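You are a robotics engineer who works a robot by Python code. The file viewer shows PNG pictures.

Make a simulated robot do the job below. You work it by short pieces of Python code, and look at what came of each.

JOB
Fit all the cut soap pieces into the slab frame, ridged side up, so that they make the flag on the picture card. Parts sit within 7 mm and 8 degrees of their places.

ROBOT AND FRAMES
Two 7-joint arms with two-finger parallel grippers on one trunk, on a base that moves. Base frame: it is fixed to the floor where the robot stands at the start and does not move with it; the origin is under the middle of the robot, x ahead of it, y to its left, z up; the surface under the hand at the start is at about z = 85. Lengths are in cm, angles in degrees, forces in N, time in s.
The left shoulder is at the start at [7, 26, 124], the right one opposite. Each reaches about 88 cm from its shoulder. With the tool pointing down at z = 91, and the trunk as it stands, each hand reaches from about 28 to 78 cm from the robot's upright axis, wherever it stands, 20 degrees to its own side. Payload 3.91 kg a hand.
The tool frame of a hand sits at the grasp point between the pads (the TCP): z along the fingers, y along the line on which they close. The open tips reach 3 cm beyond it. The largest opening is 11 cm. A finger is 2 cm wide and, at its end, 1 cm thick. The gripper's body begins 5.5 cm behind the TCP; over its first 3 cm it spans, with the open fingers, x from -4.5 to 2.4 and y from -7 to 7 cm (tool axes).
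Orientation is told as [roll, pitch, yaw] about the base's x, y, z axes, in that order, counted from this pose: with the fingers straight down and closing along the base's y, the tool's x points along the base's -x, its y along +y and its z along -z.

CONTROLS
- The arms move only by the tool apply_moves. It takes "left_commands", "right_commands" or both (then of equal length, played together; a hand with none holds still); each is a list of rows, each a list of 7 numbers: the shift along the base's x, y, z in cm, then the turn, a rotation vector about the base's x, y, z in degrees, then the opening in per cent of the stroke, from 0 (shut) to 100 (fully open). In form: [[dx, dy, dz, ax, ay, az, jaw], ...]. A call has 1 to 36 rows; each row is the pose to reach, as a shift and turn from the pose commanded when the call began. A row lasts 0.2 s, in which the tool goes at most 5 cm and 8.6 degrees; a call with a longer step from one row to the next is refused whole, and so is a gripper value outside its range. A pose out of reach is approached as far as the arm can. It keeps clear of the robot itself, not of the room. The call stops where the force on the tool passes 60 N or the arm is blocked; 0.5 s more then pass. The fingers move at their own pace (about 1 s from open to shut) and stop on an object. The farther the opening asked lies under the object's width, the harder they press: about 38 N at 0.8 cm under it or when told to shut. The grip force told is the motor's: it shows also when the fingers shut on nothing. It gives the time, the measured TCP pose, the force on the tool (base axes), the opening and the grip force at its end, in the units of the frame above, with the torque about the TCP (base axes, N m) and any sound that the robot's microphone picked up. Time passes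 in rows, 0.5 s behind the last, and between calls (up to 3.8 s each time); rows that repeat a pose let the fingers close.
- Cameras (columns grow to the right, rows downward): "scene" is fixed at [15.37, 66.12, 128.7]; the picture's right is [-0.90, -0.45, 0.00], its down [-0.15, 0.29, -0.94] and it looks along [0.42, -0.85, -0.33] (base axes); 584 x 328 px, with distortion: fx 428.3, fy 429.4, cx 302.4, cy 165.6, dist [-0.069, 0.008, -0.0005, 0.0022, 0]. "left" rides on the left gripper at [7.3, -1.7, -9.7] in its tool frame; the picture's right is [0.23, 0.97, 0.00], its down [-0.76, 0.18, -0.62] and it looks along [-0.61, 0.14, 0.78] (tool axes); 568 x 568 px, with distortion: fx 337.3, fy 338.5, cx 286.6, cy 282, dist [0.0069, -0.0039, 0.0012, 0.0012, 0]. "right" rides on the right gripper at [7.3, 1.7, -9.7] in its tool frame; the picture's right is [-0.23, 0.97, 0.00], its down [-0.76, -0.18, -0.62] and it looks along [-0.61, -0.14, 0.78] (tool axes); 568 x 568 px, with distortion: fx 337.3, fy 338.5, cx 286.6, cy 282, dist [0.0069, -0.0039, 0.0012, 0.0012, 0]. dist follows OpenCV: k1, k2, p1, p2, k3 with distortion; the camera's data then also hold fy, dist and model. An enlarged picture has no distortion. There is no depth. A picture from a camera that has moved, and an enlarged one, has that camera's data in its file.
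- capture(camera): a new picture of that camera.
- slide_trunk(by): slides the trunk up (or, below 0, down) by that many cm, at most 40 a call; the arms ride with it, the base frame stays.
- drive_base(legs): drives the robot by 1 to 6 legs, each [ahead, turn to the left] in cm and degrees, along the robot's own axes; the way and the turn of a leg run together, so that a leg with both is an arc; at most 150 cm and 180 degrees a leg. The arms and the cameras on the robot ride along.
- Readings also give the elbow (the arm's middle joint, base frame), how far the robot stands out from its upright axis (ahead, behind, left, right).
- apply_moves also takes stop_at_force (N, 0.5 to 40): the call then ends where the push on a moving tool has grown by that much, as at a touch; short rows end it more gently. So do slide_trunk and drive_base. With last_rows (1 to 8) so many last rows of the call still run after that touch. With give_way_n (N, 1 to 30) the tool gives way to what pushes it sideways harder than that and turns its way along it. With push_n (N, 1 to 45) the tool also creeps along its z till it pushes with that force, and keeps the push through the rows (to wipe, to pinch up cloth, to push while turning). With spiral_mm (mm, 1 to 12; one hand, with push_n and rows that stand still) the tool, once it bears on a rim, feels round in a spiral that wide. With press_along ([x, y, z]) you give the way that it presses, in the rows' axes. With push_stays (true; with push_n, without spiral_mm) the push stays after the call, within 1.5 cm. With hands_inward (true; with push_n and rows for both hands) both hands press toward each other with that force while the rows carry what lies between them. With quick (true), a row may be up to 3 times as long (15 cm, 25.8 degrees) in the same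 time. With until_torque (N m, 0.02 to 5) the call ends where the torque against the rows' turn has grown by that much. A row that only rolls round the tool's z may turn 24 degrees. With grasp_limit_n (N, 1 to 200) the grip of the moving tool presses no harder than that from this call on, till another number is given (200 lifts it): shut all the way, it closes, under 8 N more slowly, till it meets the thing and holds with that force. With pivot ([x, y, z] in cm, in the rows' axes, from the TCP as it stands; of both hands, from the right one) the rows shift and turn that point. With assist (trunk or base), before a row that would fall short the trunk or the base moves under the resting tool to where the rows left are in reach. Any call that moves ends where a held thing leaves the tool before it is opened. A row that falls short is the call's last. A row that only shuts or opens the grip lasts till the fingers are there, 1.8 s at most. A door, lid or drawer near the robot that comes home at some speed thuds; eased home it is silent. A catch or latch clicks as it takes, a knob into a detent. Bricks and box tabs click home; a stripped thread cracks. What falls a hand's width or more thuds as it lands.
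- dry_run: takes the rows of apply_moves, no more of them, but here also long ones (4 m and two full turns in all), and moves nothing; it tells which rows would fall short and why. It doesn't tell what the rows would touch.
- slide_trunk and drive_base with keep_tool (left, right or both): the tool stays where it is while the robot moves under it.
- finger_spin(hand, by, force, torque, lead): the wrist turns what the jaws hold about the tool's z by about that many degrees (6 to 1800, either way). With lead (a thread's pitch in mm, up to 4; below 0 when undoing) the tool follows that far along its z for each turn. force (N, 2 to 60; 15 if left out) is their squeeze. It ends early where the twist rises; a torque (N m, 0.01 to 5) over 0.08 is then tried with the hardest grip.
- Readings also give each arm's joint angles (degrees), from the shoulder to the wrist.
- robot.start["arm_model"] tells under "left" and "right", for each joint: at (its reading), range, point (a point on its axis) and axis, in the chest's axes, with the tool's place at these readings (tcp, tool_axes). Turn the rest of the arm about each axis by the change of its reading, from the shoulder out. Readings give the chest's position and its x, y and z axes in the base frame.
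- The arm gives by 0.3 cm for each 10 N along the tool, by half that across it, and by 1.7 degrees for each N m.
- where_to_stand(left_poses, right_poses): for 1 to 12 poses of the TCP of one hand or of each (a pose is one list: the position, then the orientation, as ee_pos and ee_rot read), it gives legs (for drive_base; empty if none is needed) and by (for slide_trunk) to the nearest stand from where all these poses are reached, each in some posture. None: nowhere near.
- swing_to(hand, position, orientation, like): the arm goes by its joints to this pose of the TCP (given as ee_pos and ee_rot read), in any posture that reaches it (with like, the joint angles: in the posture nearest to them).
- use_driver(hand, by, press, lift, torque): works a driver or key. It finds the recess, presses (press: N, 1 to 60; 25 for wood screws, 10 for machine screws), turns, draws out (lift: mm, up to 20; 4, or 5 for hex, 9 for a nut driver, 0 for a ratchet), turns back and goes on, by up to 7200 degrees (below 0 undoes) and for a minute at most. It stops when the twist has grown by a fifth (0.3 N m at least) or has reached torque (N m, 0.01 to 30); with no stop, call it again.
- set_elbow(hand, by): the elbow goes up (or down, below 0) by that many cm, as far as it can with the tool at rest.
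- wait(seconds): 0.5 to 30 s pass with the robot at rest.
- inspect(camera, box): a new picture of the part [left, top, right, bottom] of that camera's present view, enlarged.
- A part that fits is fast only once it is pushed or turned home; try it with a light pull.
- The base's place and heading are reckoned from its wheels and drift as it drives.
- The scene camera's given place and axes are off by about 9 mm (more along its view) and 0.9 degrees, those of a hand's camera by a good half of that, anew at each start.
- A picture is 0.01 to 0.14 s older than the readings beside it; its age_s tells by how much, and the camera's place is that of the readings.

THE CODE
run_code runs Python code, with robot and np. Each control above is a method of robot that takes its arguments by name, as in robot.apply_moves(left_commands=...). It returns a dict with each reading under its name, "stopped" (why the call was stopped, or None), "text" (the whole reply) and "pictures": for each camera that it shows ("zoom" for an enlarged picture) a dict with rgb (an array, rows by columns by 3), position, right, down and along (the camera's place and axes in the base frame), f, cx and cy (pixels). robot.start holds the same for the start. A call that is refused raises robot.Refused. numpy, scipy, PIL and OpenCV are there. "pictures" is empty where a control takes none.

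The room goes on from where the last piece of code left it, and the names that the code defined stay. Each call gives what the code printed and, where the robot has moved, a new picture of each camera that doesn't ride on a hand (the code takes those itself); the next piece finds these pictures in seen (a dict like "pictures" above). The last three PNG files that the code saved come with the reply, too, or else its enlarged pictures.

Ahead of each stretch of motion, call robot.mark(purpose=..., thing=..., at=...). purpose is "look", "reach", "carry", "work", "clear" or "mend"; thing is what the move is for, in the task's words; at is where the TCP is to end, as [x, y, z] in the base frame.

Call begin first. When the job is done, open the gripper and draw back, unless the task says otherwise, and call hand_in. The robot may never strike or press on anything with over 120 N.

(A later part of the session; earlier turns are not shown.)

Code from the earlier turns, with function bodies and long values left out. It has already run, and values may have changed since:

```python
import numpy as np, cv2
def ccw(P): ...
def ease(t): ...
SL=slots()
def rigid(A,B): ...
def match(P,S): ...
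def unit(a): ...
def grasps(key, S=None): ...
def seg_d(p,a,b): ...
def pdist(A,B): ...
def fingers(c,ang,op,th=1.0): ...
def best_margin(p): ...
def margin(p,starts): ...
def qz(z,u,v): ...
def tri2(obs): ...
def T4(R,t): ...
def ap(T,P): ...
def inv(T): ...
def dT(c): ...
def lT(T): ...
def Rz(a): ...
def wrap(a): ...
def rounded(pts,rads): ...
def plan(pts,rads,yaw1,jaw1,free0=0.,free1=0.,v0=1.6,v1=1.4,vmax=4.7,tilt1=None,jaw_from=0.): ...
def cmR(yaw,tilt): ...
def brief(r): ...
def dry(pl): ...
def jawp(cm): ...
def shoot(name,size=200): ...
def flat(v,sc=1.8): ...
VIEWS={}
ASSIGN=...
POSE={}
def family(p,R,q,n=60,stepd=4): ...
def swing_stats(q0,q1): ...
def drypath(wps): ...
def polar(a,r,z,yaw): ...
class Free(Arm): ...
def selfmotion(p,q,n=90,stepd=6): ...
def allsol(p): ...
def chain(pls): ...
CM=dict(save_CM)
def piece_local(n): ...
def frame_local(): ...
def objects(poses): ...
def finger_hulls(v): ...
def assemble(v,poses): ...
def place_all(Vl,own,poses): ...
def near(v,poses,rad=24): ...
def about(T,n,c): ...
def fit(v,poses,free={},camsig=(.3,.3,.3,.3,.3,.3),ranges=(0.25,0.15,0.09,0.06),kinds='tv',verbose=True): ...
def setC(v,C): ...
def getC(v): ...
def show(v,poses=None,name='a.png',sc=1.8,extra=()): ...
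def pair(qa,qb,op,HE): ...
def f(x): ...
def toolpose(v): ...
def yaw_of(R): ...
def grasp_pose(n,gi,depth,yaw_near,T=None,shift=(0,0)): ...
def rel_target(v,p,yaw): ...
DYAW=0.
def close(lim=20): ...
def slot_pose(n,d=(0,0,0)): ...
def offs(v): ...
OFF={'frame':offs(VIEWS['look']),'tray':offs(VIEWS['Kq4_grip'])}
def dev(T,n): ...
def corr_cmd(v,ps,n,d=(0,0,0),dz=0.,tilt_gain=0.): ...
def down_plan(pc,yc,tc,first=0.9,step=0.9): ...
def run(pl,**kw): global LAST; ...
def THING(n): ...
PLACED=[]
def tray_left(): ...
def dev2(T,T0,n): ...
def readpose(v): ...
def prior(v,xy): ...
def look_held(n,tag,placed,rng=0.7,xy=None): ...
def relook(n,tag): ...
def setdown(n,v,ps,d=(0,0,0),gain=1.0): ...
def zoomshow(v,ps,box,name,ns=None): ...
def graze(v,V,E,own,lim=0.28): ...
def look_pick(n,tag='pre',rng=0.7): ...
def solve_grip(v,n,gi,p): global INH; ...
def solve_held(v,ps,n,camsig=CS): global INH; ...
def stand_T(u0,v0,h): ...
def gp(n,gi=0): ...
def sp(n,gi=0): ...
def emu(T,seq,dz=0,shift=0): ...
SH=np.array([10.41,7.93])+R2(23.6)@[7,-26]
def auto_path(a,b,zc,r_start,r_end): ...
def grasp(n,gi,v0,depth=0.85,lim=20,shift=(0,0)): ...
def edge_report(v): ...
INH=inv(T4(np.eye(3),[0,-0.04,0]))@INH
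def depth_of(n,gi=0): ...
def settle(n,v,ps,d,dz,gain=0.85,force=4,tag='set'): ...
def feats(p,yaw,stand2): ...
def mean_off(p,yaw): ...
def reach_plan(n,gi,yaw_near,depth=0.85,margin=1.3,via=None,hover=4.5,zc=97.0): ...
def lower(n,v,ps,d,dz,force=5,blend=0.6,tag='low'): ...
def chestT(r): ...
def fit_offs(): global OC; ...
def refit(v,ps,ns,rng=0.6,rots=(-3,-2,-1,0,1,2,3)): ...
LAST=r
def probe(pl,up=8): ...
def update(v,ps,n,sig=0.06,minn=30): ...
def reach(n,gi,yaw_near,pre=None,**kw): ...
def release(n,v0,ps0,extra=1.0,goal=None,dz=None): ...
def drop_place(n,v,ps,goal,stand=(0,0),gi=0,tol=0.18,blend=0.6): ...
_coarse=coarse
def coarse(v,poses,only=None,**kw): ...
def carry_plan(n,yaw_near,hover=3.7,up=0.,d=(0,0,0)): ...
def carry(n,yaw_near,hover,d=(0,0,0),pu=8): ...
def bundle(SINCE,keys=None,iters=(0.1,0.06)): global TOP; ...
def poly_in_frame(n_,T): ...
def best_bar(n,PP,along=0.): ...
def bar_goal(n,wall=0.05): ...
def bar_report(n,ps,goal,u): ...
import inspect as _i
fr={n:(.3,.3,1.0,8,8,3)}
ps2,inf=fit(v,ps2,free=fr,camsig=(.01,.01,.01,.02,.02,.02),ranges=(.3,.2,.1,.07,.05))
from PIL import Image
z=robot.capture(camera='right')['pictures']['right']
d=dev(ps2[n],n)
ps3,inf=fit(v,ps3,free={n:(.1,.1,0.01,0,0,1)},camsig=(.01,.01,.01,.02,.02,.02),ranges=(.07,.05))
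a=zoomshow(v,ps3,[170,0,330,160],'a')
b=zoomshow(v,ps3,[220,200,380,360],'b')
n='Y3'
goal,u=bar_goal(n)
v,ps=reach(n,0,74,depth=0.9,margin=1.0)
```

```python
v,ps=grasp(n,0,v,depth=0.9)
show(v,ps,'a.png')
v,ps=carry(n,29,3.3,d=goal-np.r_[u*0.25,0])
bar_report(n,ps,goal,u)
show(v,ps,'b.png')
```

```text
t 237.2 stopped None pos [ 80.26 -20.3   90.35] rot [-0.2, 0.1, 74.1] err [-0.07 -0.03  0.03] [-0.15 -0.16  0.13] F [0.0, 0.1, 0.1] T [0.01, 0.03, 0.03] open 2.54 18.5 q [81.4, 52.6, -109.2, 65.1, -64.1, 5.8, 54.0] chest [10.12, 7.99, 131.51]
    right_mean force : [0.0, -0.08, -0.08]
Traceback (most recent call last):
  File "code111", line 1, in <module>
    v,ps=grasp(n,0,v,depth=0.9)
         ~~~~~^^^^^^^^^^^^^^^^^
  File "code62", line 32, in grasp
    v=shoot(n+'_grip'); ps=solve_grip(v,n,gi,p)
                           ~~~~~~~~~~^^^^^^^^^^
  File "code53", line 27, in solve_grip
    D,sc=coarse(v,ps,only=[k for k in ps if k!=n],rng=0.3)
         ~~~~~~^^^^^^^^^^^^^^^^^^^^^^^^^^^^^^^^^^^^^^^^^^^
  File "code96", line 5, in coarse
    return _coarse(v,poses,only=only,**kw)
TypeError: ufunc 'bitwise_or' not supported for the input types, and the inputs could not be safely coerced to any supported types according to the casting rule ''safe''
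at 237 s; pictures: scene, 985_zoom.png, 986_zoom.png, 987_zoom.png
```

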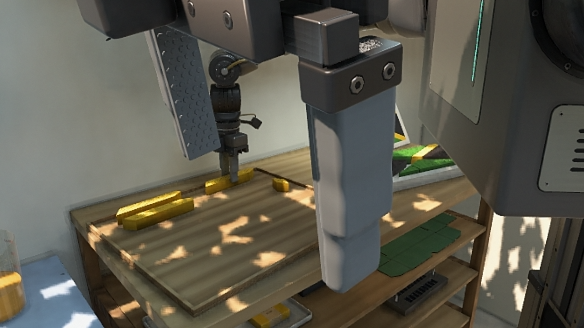

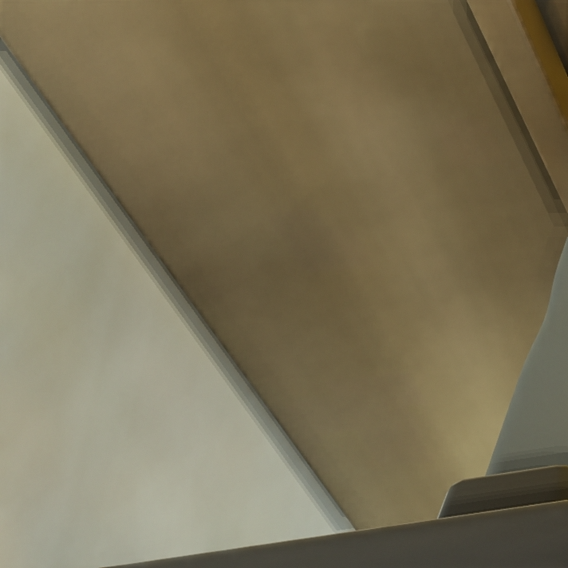

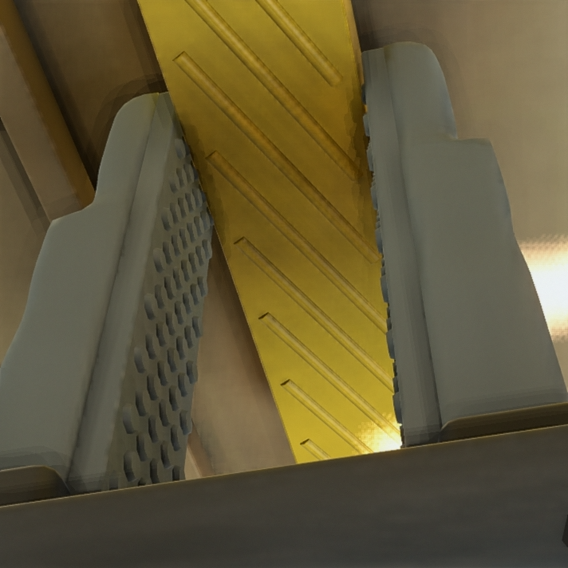

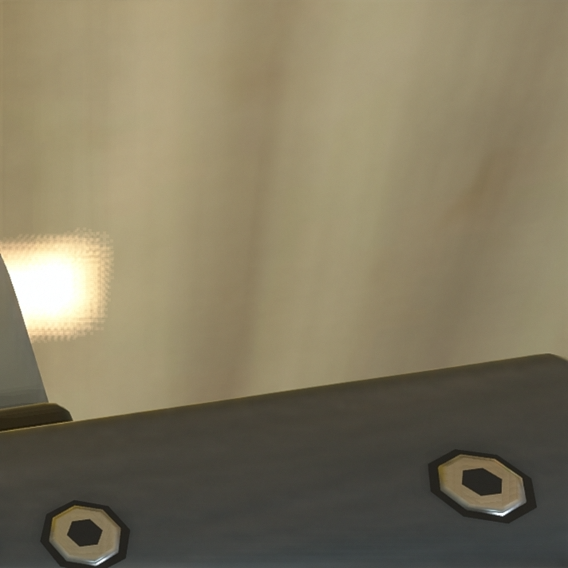

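```python
def coarse(v,poses,only=None,**kw):
    if only is not None and len(only)==0: return np.eye(4),0
    try: return _coarse(v,poses,only=only,**kw)
    except TypeError: return np.eye(4),0
print(v.name)
p,y,w=grasp_pose(n,0,0.9,yaw_of(toolpose(v)[:3,:3]),shift=(0,0))
v=VIEWS['Y3_grip']; ps=solve_grip(v,n,0,p); print(w,LAST['right_opening'],CM)
show(v,ps,'a.png')
```

```text
Y3_pre
Y3_grip cam [-0.01  0.03  0.01 -0.   -0.    0.  ] sd [0.12 0.12 0.06 0.1  0.1  0.2 ] Y3:51/55(0.003)
moved [ 0.07  0.2  -0.    0.    0.   -0.01] depth 0.86 in hand [[-8.92, 1.27, 2.14], [5.69, 1.28, 2.14], [8.34, -0.04, 2.14], [7.7, -1.32, 2.14], [-6.86, -1.33, 2.14]]
2.6 2.54 {'p': array([ 80.32811362, -20.27241862,  90.31834158]), 'yaw': np.float64(73.96982603803855), 'jaw': 0.0, 'tilt': array([0., 0.])}
at 237 s; pictures: a.png
```

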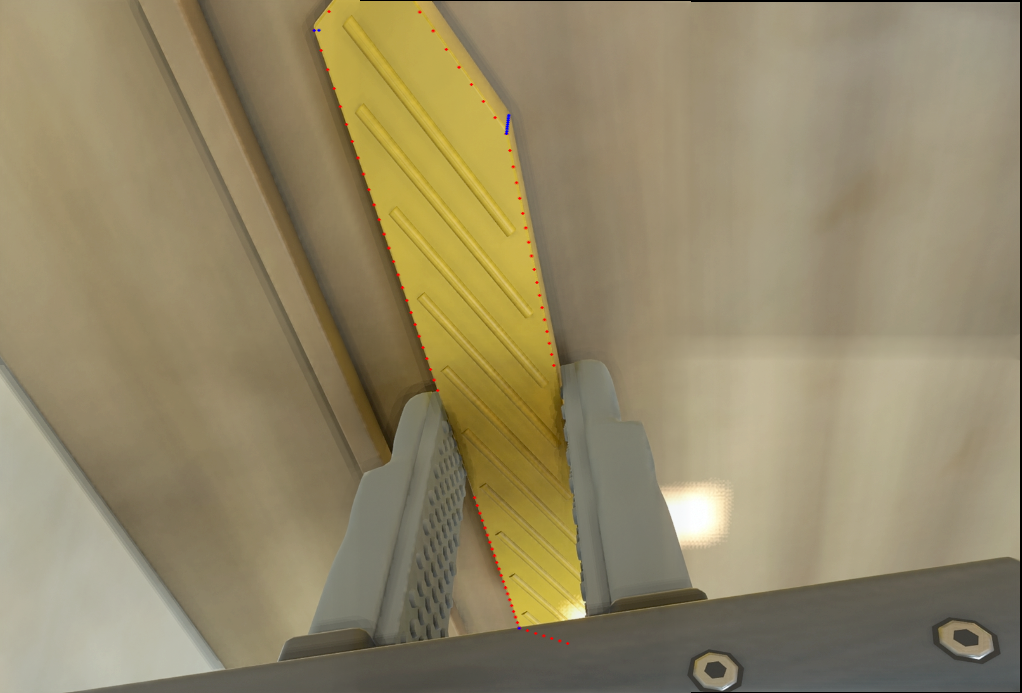

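```python
a=zoomshow(v,ps,[160,0,300,140],'a',[n]); Image.fromarray(a).save('a.png')
```

```text
at 237 s; pictures: a.png
```

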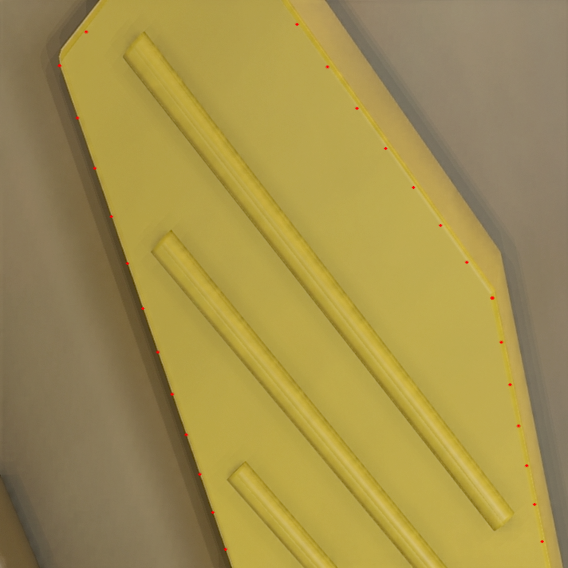

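```python
v,ps=carry(n,29,3.3,d=goal-np.r_[u*0.25,0])
bar_report(n,ps,goal,u)
show(v,ps,'b.png')
```

```text
path up 0.7 20
t 241.6 stopped None pos [ 31.39 -61.05  94.44] rot [0.2, -0.1, 28.8] err [-0.19 -0.05 -0.07] [0.22 0.01 0.19] F [0.1, -0.8, -1.4] T [0.0, 0.02, -0.05] open 2.54 19.0 q [81.5, 135.0, -118.2, 90.2, -55.8, 6.1, 40.1] chest [10.1, 7.94, 131.73]
Y3_hover cam [ 0.04  0.03  0.04  0.04 -0.05 -0.12] sd [0.01 0.01 0.01 0.04 0.05 0.02] F:192/204(0.004) Kq3:23/42(0.015) Gt4:38/38(0.001) Kq1:59/63(0.006) Gt2:3/4(0.012) Kt1:28/28(0.003) Gq1:9/12(0.007) Gq3:17/18(0.011) Gt1:23/26(0.012) Gq4:5/7(0.022) Y4:61/61(0.004)
slip [-0.    0.   -0.    0.   -0.    0.03] 55 / 55 tool rpy [ 0.33 -0.2  28.75] offs [0.31 0.55 0.01] 
dev [-0.065  0.089  3.346 -0.247  0.341  0.142]
along -0.17 side 0.02 turn 0.14 dz 3.35 {'Kq3': 0.09, 'Kt1': 0.08, 'Gq1': 0.09, 'Gq3': 0.18, 'Gt1': 0.17, 'Y4': 0.11} walls 0.18 0.17
at 242 s; pictures: scene, b.png
```

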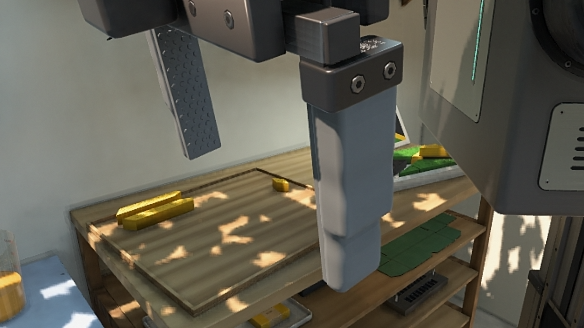

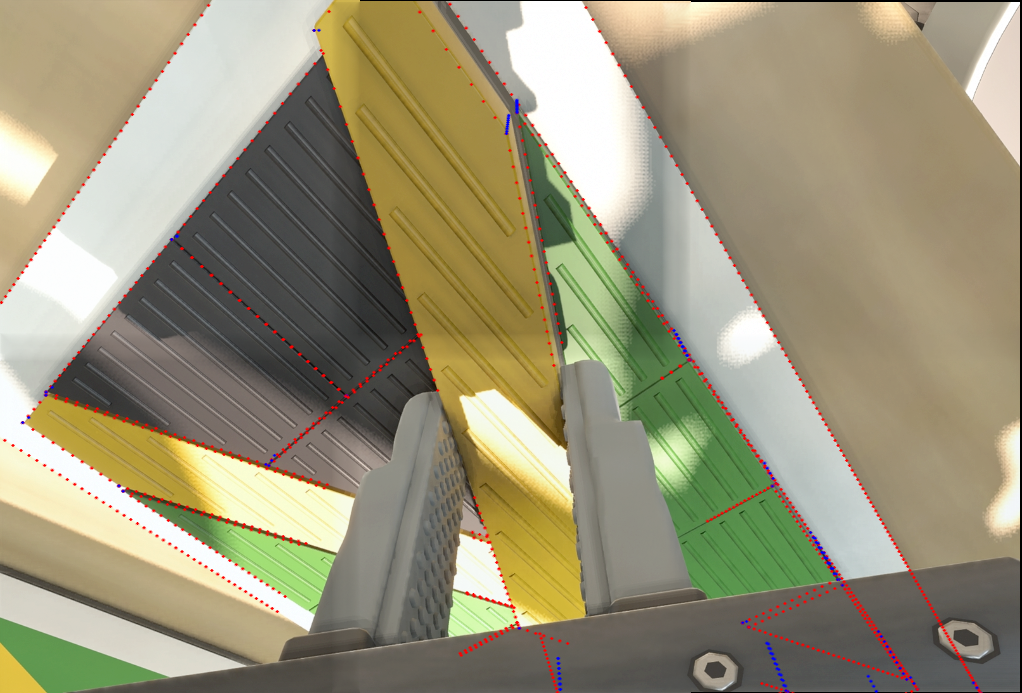

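```python
dz=depth_of(n)+0.27; print(dz)
v,ps,r=lower(n,v,ps,goal-np.r_[u*0.15,0],dz+0.2,force=4,blend=0.3)
bar_report(n,ps,goal,u)
show(v,ps,'a.png')
```

```text
1.1282276368474524
move [-0.04 -0.02 -2.01] -0.14
t 242.8 stopped None pos [ 31.5  -61.02  92.46] rot [0.3, -0.1, 28.3] err [-0.04 -0.   -0.04] [ 0.31  0.05 -0.17] F [-0.3, -0.2, -0.8] T [0.06, -0.02, 0.02] open 2.54 18.7 q [84.3, 133.9, -121.8, 88.2, -54.2, 5.2, 39.7] chest [10.11, 7.93, 131.73]
Y3_low cam [-0.02 -0.04  0.05  0.01 -0.05 -0.08] sd [0.01 0.01 0.01 0.04 0.05 0.03] F:172/172(0.006) Kq3:41/46(0.012) Gt4:37/37(0.002) Kq1:60/63(0.007) Kt1:32/33(0.003) Gq1:7/7(0.003) Gq3:16/19(0.012) Gt1:20/23(0.007) Y4:54/54(0.003)
slip [-0.   -0.   -0.    0.   -0.   -0.02] 55 / 55 tool rpy [ 0.34 -0.12 28.33] offs [0.18 0.59 0.09] 
dev [-0.062  0.189  1.262 -0.288  0.273 -0.276]
along -0.21 side 0.11 turn -0.28 dz 1.26 {'Kq3': 0.02, 'Kt1': -0.06, 'Gq1': 0.24, 'Gq3': 0.29, 'Gt1': 0.22, 'Y4': -0.03} walls 0.2 0.22
at 243 s; pictures: scene, a.png
```

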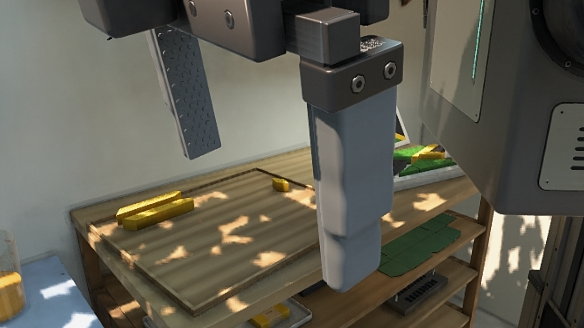

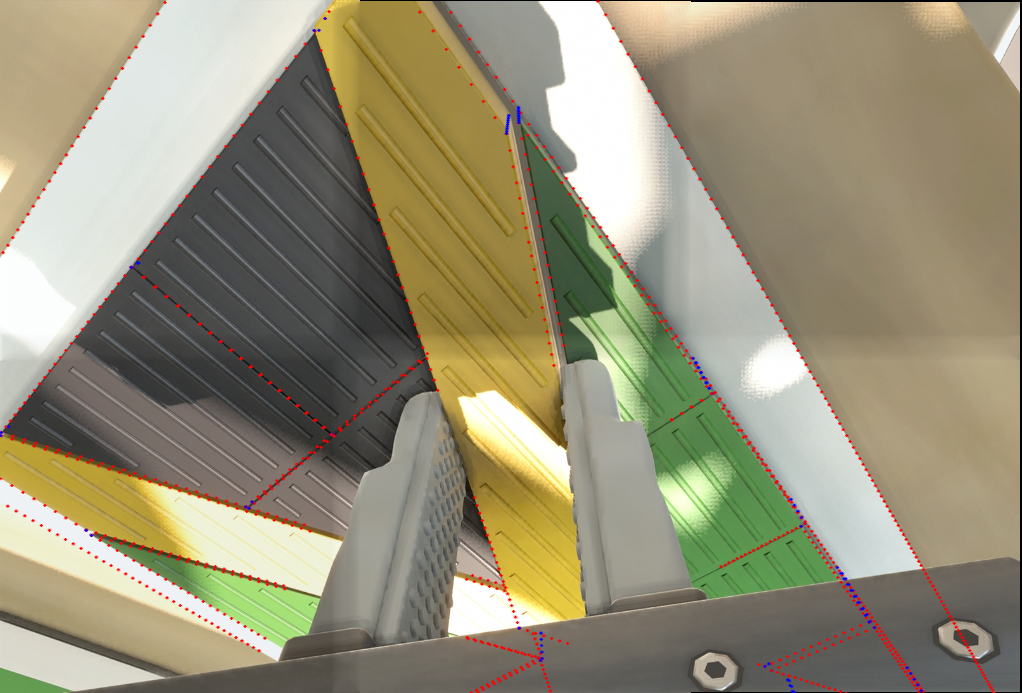

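```python
v,ps=release(n,v,ps,extra=0.7,goal=goal,dz=dz)
bar_report(n,ps,goal,u)
show(v,ps,'a.png')
```

```text
t 244.2 stopped None pos [ 31.29 -61.04  92.34] rot [0.0, -0.2, 28.1] err [-0.01 -0.02 -0.03] [ 0.09 -0.18 -0.37] F [-0.5, 0.6, -0.9] T [-0.01, -0.01, -0.01] open 3.44 0.0 q [84.4, 134.4, -122.1, 88.4, -53.9, 5.0, 39.6] chest [10.1, 7.95, 131.73]
    right_mean force : [0.47, -0.43, -0.11]
Y3_free cam [-0.02  0.02  0.04 -0.08 -0.14 -0.14] sd [0.01 0.01 0.01 0.05 0.06 0.02] F:171/172(0.004) Kq3:53/64(0.004) Gt4:31/31(0.001) Kq1:60/63(0.006) Kt1:46/51(0.001) Gq3:13/17(0.014) Gt1:29/32(0.007) Y4:54/54(0.003) Y3:69/94(0.007)
   Kq3 dev [0.066 0.003 0.07 ] 56
   Kq1 dev [ 0.068 -0.045 -0.023] 61
   Kt1 dev [ 0.063 -0.045 -0.076] 50
   Y4 dev [ 0.028 -0.079 -0.489] 54
   Y3 dev [-0.077  0.136  0.412] 73
along -0.20 side 0.06 turn 0.41 dz -0.00 {'Kq3': 0.05, 'Kt1': 0.05, 'Gq1': 0.08, 'Gq3': 0.2, 'Gt1': 0.23, 'Y4': 0.11} walls 0.18 0.24
at 244 s; pictures: scene, a.png
```

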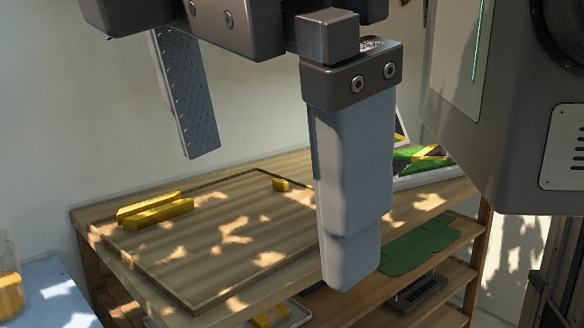

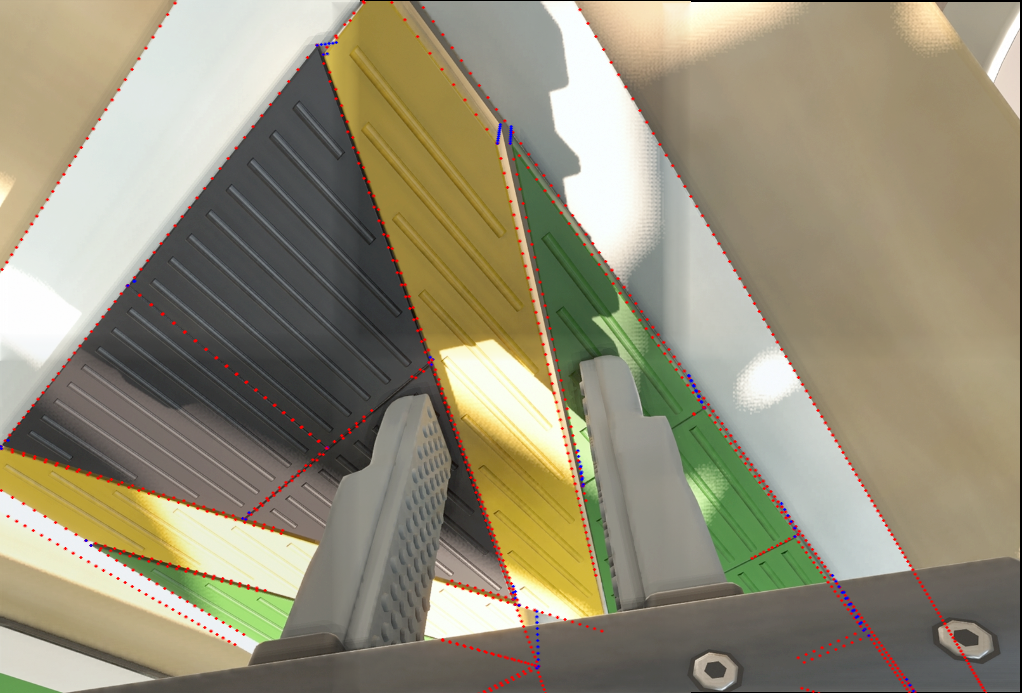

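```python
ps2,inf=fit(v,dict(ps),free={n:(.3,.3,.5,3,3,3)},camsig=(.01,.01,.01,.02,.02,.02),ranges=(.15,.1,.07,.05))
print(dev(ps2[n],n).round(3),inf[n])
a=zoomshow(v,ps,[160,0,300,140],'a',[n,'F']); b=zoomshow(v,ps,[240,260,350,370],'b',[n,'Y4'])
Image.fromarray(a).save('a.png'); Image.fromarray(b).save('b.png')
```

```text
Y3_free cam [-0.    0.   -0.   -0.   -0.01 -0.  ] sd [0.   0.   0.   0.02 0.02 0.01] F:171/172(0.004) Kq3:54/64(0.004) Gt4:31/31(0.001) Kq1:60/63(0.006) Kt1:45/51(0.002) Gq3:13/18(0.015) Gt1:29/32(0.008) Y4:54/54(0.002) Y3:49/49(0.004)
[-0.085  0.129  0.029  0.081  0.118  0.441] (array([-0.00079051,  0.01062658,  0.03005485,  0.05080874, -0.1332918 ,
        0.0294913 ]), array([0.02355737, 0.07222599, 0.27394149, 2.87475802, 2.45706996,
       0.60135588]), 49)
at 244 s; pictures: a.png, b.png
```

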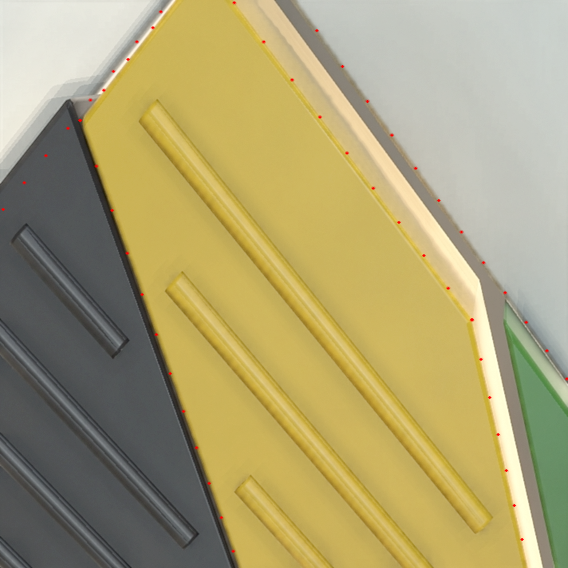

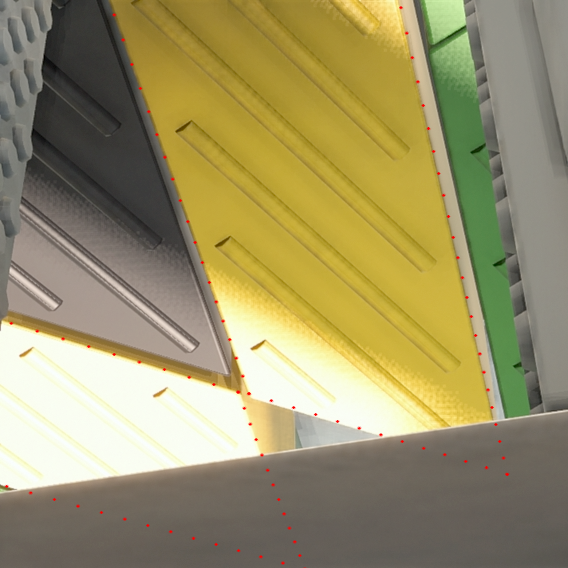

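```python
POSE['Y3']=ps['Y3']
for k in ('Y1','Y2','Y3','Y4','YD'): print(k,ASSIGN[k],np.round(ccw(SL[ASSIGN[k]]),3).tolist())
for k in ('Y1','Y2'): print(k,bar_goal(k))
PD=poly_in_frame('YD',slot_pose('YD',(0,0,0)))
print({m:round(pdist(PD,poly_in_frame(m,POSE[m])),3) for m in PLACED})
print({m:round(pdist(PD,poly_in_frame(m,slot_pose(m,(0,0,0)))),3) for m in ('Y1','Y2','Y3','Y4')})
print({m:dev(POSE[m],m)[[0,1,5]].round(3).tolist() for m in PLACED})
```

```text
Y1 ('Y', -1, 1) [[-0.052, 1.509], [-13.12, 8.042], [-16.08, 8.042], [-16.08, 6.612], [-3.057, 0.101]]
Y2 ('Y', -1, -1) [[-3.057, -0.101], [-16.08, -6.612], [-16.08, -8.042], [-13.12, -8.042], [-0.052, -1.509]]
Y3 ('Y', 1, -1) [[0.052, -1.509], [13.12, -8.042], [16.08, -8.042], [16.08, -6.612], [3.057, -0.101]]
Y4 ('Y', 1, 1) [[3.057, 0.101], [16.08, 6.612], [16.08, 8.042], [13.12, 8.042], [0.052, 1.509]]
YD ('YD', 0, 0) [[2.89, 0.0], [0.0, 1.445], [-2.89, 0.0], [0.0, -1.445]]
Y1 side -0.01 turn -0.2 {'Kq4': np.float64(0.14), 'Kt2': np.float64(0.24), 'Gq4': np.float64(0.24), 'Gq2': np.float64(0.14), 'Gt3': np.float64(0.15)}
goal [ 0.037 -0.007 -0.2  ]
Y1 (array([ 0.03651762, -0.00707847, -0.2       ]), array([-0.89442719,  0.4472136 ]))
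Y2 side -0.03 turn -0.2 {'Kq2': np.float64(0.06), 'Kt2': np.float64(0.07), 'Gt2': np.float64(0.07), 'Gq1': np.float64(0.13), 'Gq3': np.float64(0.25)}
goal [-0.063  0.002 -0.2  ]
Y2 (array([-0.06264663,  0.0022177 , -0.2       ]), array([-0.89442719, -0.4472136 ]))
{'Kq4': np.float64(7.784), 'Kq3': np.float64(7.853), 'Gt4': np.float64(5.179), 'Kq2': np.float64(7.835), 'Kq1': np.float64(7.857), 'Kt2': np.float64(0.343), 'Gt2': np.float64(5.233), 'Kt1': np.float64(0.395), 'Gq1': np.float64(0.163), 'Gq3': np.float64(0.287), 'Gt1': np.float64(5.173), 'Gq4': np.float64(0.183), 'Gq2': np.float64(0.165), 'Gt3': np.float64(5.05), 'Y4': np.float64(0.076), 'Y3': np.float64(-0.029)}
{'Y1': np.float64(0.08), 'Y2': np.float64(0.08), 'Y3': np.float64(0.08), 'Y4': np.float64(0.08)}
{'Kq4': [0.0, 0.035, 0.136], 'Kq3': [0.066, 0.003, 0.07], 'Gt4': [0.107, 0.001, -0.16], 'Kq2': [-0.046, -0.061, -0.025], 'Kq1': [0.068, -0.045, -0.023], 'Kt2': [0.002, -0.082, -0.208], 'Gt2': [-0.187, -0.014, -0.152], 'Kt1': [0.063, -0.045, -0.076], 'Gq1': [0.125, 0.017, 0.171], 'Gq3': [0.075, -0.09, 0.391], 'Gt1': [0.018, -0.044, 0.387], 'Gq4': [0.125, -0.041, 0.127], 'Gq2': [0.077, 0.012, -0.358], 'Gt3': [0.148, 0.006, -0.018], 'Y4': [0.028, -0.079, -0.489], 'Y3': [-0.077, 0.136, 0.412]}
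at 244 s; pictures: none, as the robot has not moved
```

```python
PPs={m:poly_in_frame(m,POSE[m]) for m in PLACED if m in ('Kt2','Kt1','Gq1','Gq2','Gq3','Gq4','Y3','Y4')}
res=[]
for X in np.arange(-.7,.01,.025):
    for Y in np.arange(-.4,.41,.025):
        P=poly_in_frame('YD',slot_pose('YD',(X,Y,0))); c=min(pdist(P,Q) for Q in PPs.values()); res.append((c-0.03*np.hypot(X,Y),X,Y,c))
res.sort(reverse=True); print(np.round(res[:5],3))
n='YD'; print(grasps(ASSIGN[n]))
v,ps=reach(n,1,15,depth=0.9,margin=1.2)
show(v,ps,'a.png')
```

```text
[[ 0.144 -0.325  0.075  0.154]
 [ 0.143 -0.375  0.1    0.154]
 [ 0.141 -0.425  0.125  0.154]
 [ 0.139 -0.475  0.15   0.154]
 [ 0.138 -0.3    0.05   0.147]]
[(array([0., 0.]), np.float64(63.43494882292201), 2.6, 'd1'), (array([0., 0.]), np.float64(116.56505117707799), 2.6, 'd-1')]
t 247.8 stopped None pos [ 67.01 -24.01  94.66] rot [-0.1, 0.1, 15.2] err [-0.05 -0.11 -0.16] [-0.12  0.07 -0.08] F [-0.6, 0.1, -0.2] T [0.02, -0.01, 0.02] open 3.84 0.0 q [78.9, 74.2, -98.6, 104.2, -72.0, -7.5, 127.3] chest [10.08, 7.99, 131.89]
YD_pre cam [-0.02  0.02 -0.04 -0.01  0.01  0.02] sd [0.1  0.1  0.04 0.1  0.1  0.29] YD:47/50(0.004)
piece [ 0.   -0.    0.    0.    0.   -0.23] 47 offs [-0.22  0.25  0.2 ] rpy [ 0.05  0.13 15.27]
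at 248 s; pictures: scene, a.png
```

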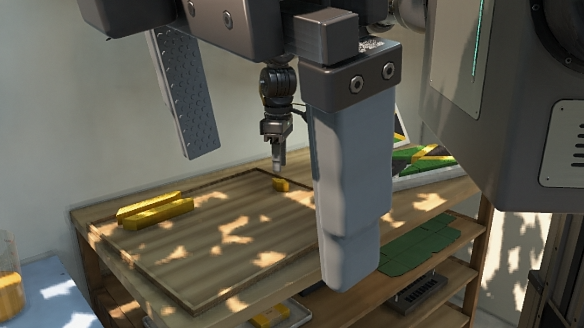

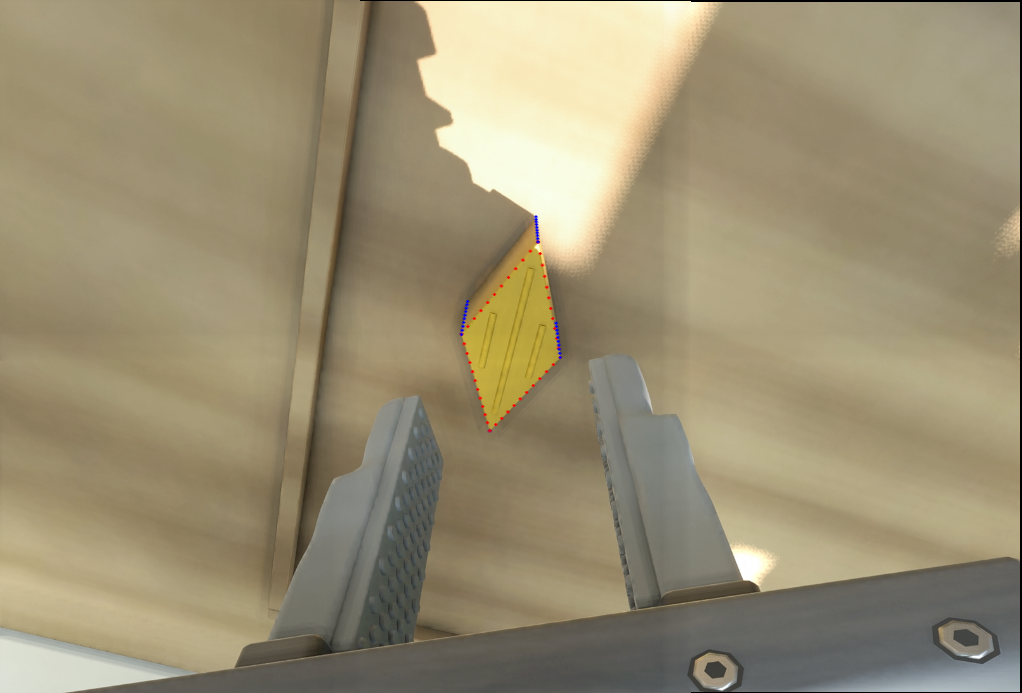

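```python
v,ps=grasp(n,1,v,depth=0.9)
show(v,ps,'a.png')
def rep(n,ps):
    d=dev(ps[n],n); P=poly_in_frame(n,ps[n]); c={m:round(float(pdist(P,poly_in_frame(m,POSE[m]))),2) for m in PLACED if m!=n}
    print('dev',d.round(2),{m:x for m,x in c.items() if x<0.45})
d_in=np.array([-0.4,0.11,0])
v,ps=carry(n,81,3.3,d=d_in)
rep(n,ps)
show(v,ps,'b.png')
```

```text
t 250.0 stopped None pos [ 66.88 -23.88  90.44] rot [-0.1, 0.1, 15.2] err [-0.05  0.04 -0.02] [-0.12  0.07  0.13] F [-0.1, -0.4, 1.2] T [-0.07, 0.0, 0.02] open 2.48 18.3 q [73.0, 72.3, -99.8, 100.6, -65.3, -9.6, 124.8] chest [10.08, 8.01, 131.89]
    right_mean force : [-0.01, -0.1, 0.01]
YD_grip cam [-0.03  0.01 -0.04 -0.01  0.01 -0.01] sd [0.12 0.12 0.05 0.1  0.1  0.2 ] YD:21/27(0.010)
moved [ 0.2   0.03  0.    0.01 -0.01  0.66] depth 0.70 in hand [[-2.82, -1.31, 2.3], [-0.86, 1.25, 2.3], [2.37, 1.23, 2.31], [0.41, -1.34, 2.3]]
right hand would fall short: row 12, 13, 14, 15, 16, 17, 18, 19, 20 (row 12: joint 5, 7 at its end (1 is at the shoulder); short by 0.6 cm and 2.0 degrees; another posture of the arm reaches the last pose; with assist the robot looks for a place from which the rows are in reach)
right hand would fall short: row 13, 14, 15, 16, 17, 18, 19, 20, 21 (row 13: joint 5, 7 at its end (1 is at the shoulder); short by 1.8 cm and 6.0 degrees; another posture of the arm reaches the last pose; with assist the robot looks for a place from which the rows are in reach)
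right hand would fall short: row 13, 14, 15, 16, 17, 18, 19, 20, 21 (row 13: joint 5, 7 at its end (1 is at the shoulder); short by 3.0 cm and 8.0 degrees; another posture of the arm reaches the last pose; with assist the robot looks for a place from which the rows are in reach)
right hand would fall short: row 13, 14, 15, 16, 17, 18, 19, 20 (row 13: joint 5, 7 at its end (1 is at the shoulder); short by 2.8 cm and 8.0 degrees; another posture of the arm reaches the last pose; with assist the robot looks for a place from which the rows are in reach)
right hand would fall short: row 6, 7, 8, 9, 10, 11, 12, 13, 14, 15, 16, 17, 18, 19, 20, 21 (row 6: joint 5 at its end (1 is at the shoulder); short by 2.7 cm and 6.0 degrees; another posture of the arm reaches the last pose; with assist the robot looks for a place from which the rows are in reach)
Traceback (most recent call last):
  File "code122", line 7, in <module>
    v,ps=carry(n,81,3.3,d=d_in)
         ~~~~~^^^^^^^^^^^^^^^^^
  File "code96", line 22, in carry
    else: raise RuntimeError('no path')
          ^^^^^^^^^^^^^^^^^^^^^^^^^^^^^
RuntimeError: no path
at 250 s; pictures: scene, a.png
```

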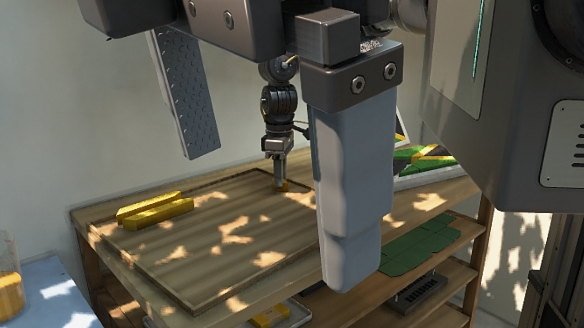

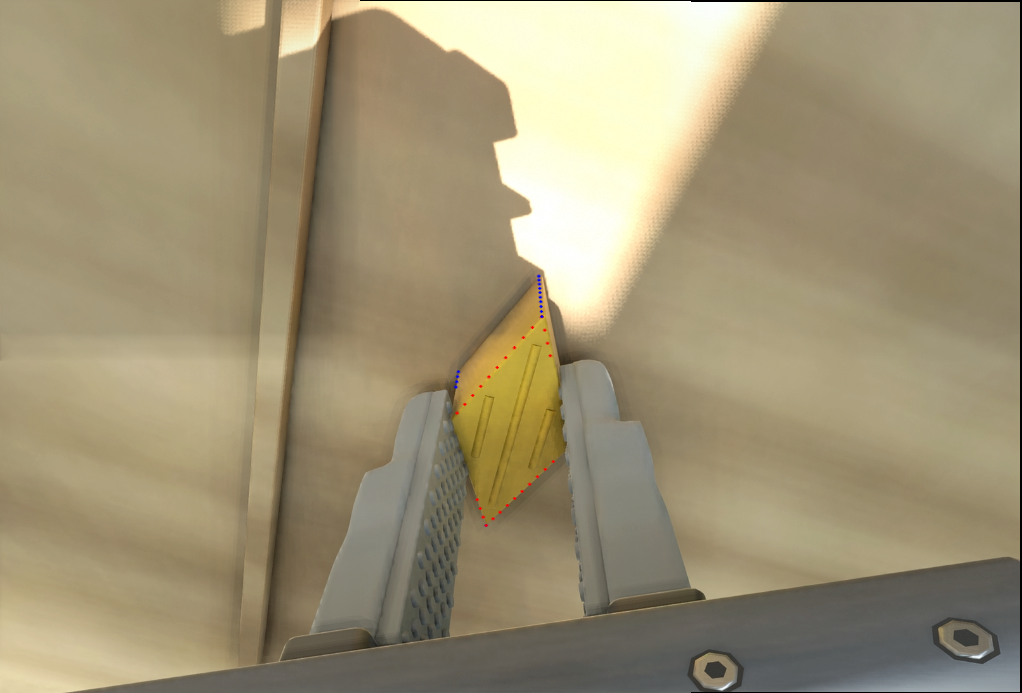

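```python
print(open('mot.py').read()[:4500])
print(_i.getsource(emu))
print(SH,CM,LAST['right_arm_joints'] if 'right_arm_joints' in LAST else LAST.keys())
a=zoomshow(v,ps,[225,140,365,300],'a',[n]); Image.fromarray(a).save('a.png')
```

```text
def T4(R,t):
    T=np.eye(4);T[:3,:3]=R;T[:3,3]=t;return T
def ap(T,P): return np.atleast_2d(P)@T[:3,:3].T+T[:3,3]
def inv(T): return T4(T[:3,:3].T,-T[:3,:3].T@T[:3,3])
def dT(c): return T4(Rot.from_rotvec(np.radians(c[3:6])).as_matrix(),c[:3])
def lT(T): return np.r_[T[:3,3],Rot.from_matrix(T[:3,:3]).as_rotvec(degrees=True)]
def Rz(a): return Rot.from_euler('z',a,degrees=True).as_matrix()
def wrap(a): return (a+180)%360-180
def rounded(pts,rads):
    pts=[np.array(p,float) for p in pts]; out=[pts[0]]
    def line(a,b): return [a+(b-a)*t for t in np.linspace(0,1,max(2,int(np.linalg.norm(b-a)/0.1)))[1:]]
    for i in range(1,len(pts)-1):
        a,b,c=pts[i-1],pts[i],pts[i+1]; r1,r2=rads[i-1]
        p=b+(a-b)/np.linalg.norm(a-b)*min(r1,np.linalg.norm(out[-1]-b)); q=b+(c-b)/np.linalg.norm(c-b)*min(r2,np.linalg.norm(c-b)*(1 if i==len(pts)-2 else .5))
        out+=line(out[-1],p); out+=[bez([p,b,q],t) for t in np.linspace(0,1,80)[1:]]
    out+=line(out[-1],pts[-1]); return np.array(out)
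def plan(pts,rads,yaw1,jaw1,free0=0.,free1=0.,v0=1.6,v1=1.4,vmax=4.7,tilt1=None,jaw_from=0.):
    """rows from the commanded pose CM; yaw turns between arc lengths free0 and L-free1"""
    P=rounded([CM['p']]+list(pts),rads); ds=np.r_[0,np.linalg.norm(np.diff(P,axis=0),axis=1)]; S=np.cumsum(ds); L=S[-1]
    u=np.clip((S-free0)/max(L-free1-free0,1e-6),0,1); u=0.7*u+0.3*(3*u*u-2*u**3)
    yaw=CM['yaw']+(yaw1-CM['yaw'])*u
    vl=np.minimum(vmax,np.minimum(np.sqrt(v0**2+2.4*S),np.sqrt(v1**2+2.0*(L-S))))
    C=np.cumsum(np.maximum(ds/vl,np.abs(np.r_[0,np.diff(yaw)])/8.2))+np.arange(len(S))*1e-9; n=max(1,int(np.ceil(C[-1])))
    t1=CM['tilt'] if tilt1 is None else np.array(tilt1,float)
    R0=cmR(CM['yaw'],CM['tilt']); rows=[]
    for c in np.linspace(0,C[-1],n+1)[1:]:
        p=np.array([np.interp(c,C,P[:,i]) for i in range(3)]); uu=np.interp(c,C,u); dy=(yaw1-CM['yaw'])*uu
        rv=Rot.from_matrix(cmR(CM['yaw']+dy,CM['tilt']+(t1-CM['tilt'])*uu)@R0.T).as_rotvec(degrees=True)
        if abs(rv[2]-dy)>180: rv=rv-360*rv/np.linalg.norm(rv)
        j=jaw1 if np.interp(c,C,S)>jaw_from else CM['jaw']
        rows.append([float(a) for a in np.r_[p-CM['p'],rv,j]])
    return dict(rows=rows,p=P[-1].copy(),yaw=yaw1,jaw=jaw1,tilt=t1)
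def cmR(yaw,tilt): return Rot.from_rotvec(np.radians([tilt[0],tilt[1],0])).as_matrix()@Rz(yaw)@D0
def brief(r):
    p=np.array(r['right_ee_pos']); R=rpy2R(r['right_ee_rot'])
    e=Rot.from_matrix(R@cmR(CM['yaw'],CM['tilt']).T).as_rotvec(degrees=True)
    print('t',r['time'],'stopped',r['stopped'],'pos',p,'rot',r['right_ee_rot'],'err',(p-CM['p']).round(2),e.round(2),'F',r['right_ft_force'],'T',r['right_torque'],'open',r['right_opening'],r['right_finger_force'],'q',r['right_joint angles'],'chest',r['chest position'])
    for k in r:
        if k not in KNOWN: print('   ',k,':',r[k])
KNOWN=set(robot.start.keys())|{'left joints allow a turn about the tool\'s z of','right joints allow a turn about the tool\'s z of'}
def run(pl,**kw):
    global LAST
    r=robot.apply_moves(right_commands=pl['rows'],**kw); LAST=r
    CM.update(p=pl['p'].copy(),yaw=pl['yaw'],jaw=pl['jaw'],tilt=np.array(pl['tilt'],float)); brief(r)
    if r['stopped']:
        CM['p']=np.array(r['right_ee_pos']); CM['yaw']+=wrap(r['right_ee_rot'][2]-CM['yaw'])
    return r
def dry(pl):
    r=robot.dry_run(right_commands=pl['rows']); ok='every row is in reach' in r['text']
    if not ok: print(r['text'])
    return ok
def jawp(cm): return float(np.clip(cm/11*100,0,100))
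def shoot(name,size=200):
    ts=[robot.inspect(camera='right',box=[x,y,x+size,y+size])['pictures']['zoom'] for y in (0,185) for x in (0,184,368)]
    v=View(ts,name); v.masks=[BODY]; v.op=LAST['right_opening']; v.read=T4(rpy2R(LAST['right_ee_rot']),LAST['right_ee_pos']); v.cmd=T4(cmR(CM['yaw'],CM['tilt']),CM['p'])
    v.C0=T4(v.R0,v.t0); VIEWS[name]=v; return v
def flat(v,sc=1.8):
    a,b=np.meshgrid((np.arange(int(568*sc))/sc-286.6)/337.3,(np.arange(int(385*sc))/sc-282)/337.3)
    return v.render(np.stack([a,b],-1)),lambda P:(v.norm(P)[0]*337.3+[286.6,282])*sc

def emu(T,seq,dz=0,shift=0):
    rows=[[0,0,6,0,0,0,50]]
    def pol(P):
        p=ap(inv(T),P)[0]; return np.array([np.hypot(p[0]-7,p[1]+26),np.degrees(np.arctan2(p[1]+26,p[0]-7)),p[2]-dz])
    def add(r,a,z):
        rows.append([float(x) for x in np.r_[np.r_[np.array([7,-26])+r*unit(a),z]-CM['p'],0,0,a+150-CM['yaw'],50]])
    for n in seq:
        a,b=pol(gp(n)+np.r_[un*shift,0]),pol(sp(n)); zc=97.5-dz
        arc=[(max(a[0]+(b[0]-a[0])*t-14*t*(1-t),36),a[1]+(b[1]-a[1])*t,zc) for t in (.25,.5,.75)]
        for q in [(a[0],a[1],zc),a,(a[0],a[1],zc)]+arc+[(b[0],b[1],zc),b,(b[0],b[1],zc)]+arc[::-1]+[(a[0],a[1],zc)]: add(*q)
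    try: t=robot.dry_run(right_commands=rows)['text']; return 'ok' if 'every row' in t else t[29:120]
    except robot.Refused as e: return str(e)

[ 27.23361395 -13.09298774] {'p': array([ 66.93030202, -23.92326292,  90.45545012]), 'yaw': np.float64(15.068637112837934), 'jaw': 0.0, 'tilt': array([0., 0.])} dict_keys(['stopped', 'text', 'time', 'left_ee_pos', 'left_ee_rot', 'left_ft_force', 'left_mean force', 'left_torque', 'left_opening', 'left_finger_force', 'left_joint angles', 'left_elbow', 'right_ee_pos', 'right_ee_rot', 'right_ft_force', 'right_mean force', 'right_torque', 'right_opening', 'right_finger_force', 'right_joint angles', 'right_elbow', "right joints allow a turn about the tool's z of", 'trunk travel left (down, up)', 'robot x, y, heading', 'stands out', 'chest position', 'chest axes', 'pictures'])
at 250 s; pictures: a.png
```

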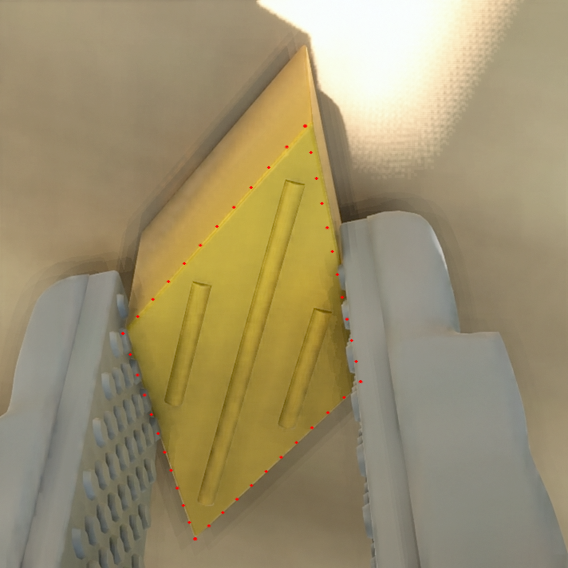

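```python
def carry_plan2(n,yaw_near,hover,zc,k,d=(0,0,0),free0=4.0,free1=1.0):
    Tt=slot_pose(n,d)@inv(INH); y=yaw_of(Tt[:3,:3])+DYAW; y+=360*np.round((yaw_near-y)/360)
    OFF['frame']=mean_off(Tt[:3,3],y); p=Tt[:3,3]+OFF['frame']; b=p+[0,0,hover+1.0]; a=CM['p']
    m=(a[:2]+b[:2])/2; da,db=[(q[:2]-SH)/np.linalg.norm(q[:2]-SH) for q in (a,b)]; o=(da+db)/np.linalg.norm(da+db)
    pts=[np.r_[a[:2],zc],np.r_[m+o*k,zc],np.r_[b[:2],zc],b]; rads=[(zc-a[2]-3.4,7),(30,30),(8,zc-b[2])]
    P=rounded([a]+pts,rads); dc=min(seg_d(q[:2],np.array([60,-61.]),np.array([50.5,-84.])) for q in P[::10])
    pl=plan(pts,rads,y,0.,free0=free0,free1=free1,v0=1.3,v1=1.1,tilt1=(0,0))
    for dz_ in (0.65,1.0):
        r=list(pl['rows'][-1]); r[2]=float(b[2]-dz_-CM['p'][2]); pl['rows'].append(r)
    pl['p']=b-[0,0,1.0]
    return pl,p,dc,np.linalg.norm(P[:,:2]-SH,axis=1).min()
print(LAST['right_elbow'],LAST['trunk travel left (down, up)'])
for zc in (96.3,97.5):
    for k in (4,8,12,15):
        pl,p,dc,rm=carry_plan2(n,81,3.3,zc,k,d=d_in); print('zc',zc,'k',k,'card %.1f rmin %.1f'%(dc,rm),p.round(1),len(pl['rows']),probe(pl,8))
```

```text
[53.15, -39.72, 127.01] [-82.7, 11.3]
right hand would fall short: row 14, 15, 16, 17, 18, 19, 20 (row 14: joint 5, 7 at its end (1 is at the shoulder); short by 1.8 cm and 5.0 degrees; another posture of the arm reaches the last pose; with assist the robot looks for a place from which the rows are in reach)
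zc 96.3 k 4 card 16.4 rmin 39.9 [ 40.1 -56.2  91.4] 19 False
right hand would fall short: row 15, 16, 17, 18, 19, 20 (row 15: joint 5, 7 at its end (1 is at the shoulder); short by 3.0 cm and 8.0 degrees; another posture of the arm reaches the last pose; with assist the robot looks for a place from which the rows are in reach)
zc 96.3 k 8 card 14.1 rmin 41.0 [ 40.1 -56.2  91.4] 19 False
right hand would fall short: row 16, 17, 18, 19, 20, 21 (row 16: joint 5, 7 at its end (1 is at the shoulder); short by 2.1 cm and 5.0 degrees; another posture of the arm reaches the last pose; with assist the robot looks for a place from which the rows are in reach)
zc 96.3 k 12 card 11.7 rmin 41.1 [ 40.1 -56.2  91.4] 20 False
right hand would fall short: row 16, 17, 18, 19, 20, 21 (row 16: joint 5, 7 at its end (1 is at the shoulder); short by 1.0 cm and 3.0 degrees; another posture of the arm reaches the last pose; with assist the robot looks for a place from which the rows are in reach)
zc 96.3 k 15 card 9.9 rmin 41.1 [ 40.1 -56.2  91.4] 20 False
right hand would fall short: row 14, 15, 16, 17, 18, 19, 20 (row 14: joint 5, 7 at its end (1 is at the shoulder); short by 3.0 cm and 8.0 degrees; another posture of the arm reaches the last pose; with assist the robot looks for a place from which the rows are in reach)
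zc 97.5 k 4 card 16.4 rmin 39.9 [ 40.1 -56.2  91.4] 19 False
right hand would fall short: row 14, 15, 16, 17, 18, 19, 20 (row 14: joint 5, 7 at its end (1 is at the shoulder); short by 0.5 cm and 2.0 degrees; another posture of the arm reaches the last pose; with assist the robot looks for a place from which the rows are in reach)
zc 97.5 k 8 card 14.1 rmin 41.0 [ 40.1 -56.2  91.4] 19 False
right hand would fall short: row 16, 17, 18, 19, 20, 21 (row 16: joint 5, 7 at its end (1 is at the shoulder); short by 2.9 cm and 6.0 degrees; another posture of the arm reaches the last pose; with assist the robot looks for a place from which the rows are in reach)
zc 97.5 k 12 card 11.7 rmin 41.1 [ 40.1 -56.2  91.4] 20 False
right hand would fall short: row 16, 17, 18, 19, 20, 21 (row 16: joint 5, 7 at its end (1 is at the shoulder); short by 2.1 cm and 5.0 degrees; another posture of the arm reaches the last pose; with assist the robot looks for a place from which the rows are in reach)
zc 97.5 k 15 card 9.9 rmin 41.1 [ 40.1 -56.2  91.4] 20 False
at 250 s; pictures: scene
```

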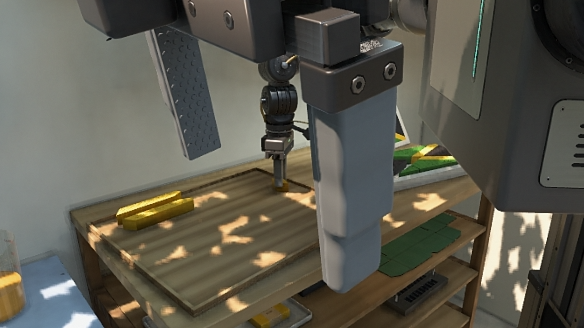

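```python
print('planned yaw',pl['yaw'])
if abs(pl['yaw']-81)>90:
    INH=INH@T4(Rz(180),np.zeros(3)); POSE['YD']=POSE['YD']@T4(Rz(180),np.zeros(3))
pl,p=carry_plan(n,81,hover=3.3,up=0.7,d=d_in); print(pl['yaw'],p,len(pl['rows']),probe(pl))
```

```text
planned yaw -98.78782139992734
81.21217860007265 [ 39.99830605 -56.37561473  91.37254578] 15 True
at 250 s; pictures: scene
```

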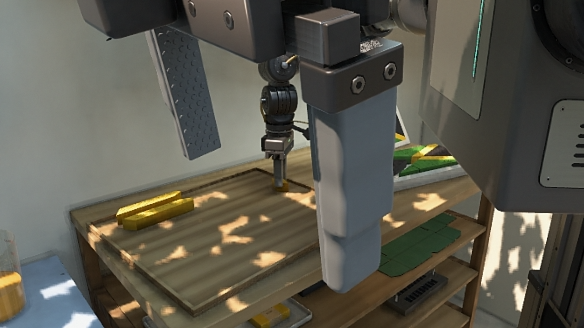

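```python
INH=T4(np.eye(3),[0.03,0.04,0])@INH
v,ps=carry(n,81,3.3,d=d_in)
rep(n,ps)
show(v,ps,'b.png')
```

```text
path up 0.7 15
t 253.5 stopped None pos [ 40.06 -56.53  94.8 ] rot [0.2, -0.1, 80.9] err [ 0.02 -0.18  0.13] [ 0.13  0.18 -0.31] F [0.5, 0.9, -0.8] T [-0.03, -0.01, -0.02] open 2.47 18.1 q [78.3, 126.1, -114.0, 97.9, -56.0, 2.5, 3.5] chest [10.09, 8.06, 131.53]
YD_hover cam [-0.03 -0.03 -0.   -0.02 -0.2  -0.1 ] sd [0.01 0.01 0.   0.04 0.04 0.02] F:142/142(0.002) Gt4:12/13(0.003) Kq2:5/7(0.021) Kt2:24/26(0.006) Kt1:36/36(0.005) Gq1:32/32(0.007) Gq3:33/50(0.008) Gt1:24/34(0.020) Gq4:37/55(0.018) Gq2:48/48(0.007) Gt3:50/50(0.001) Y4:35/38(0.005) Y3:51/64(0.005)
slip [ 0.    0.01  0.    0.    0.   -0.05] 23 / 21 tool rpy [ 0.09 -0.21 80.88] offs [ 0.08  0.62 -0.01] 
dev [-0.359  0.167  3.373 -0.185  0.271 -0.333]
dev [-0.36  0.17  3.37 -0.19  0.27 -0.33] {'Kt2': 0.24, 'Gq4': 0.19, 'Gq2': 0.16, 'Y4': 0.09, 'Y3': 0.28}
at 254 s; pictures: scene, b.png
```

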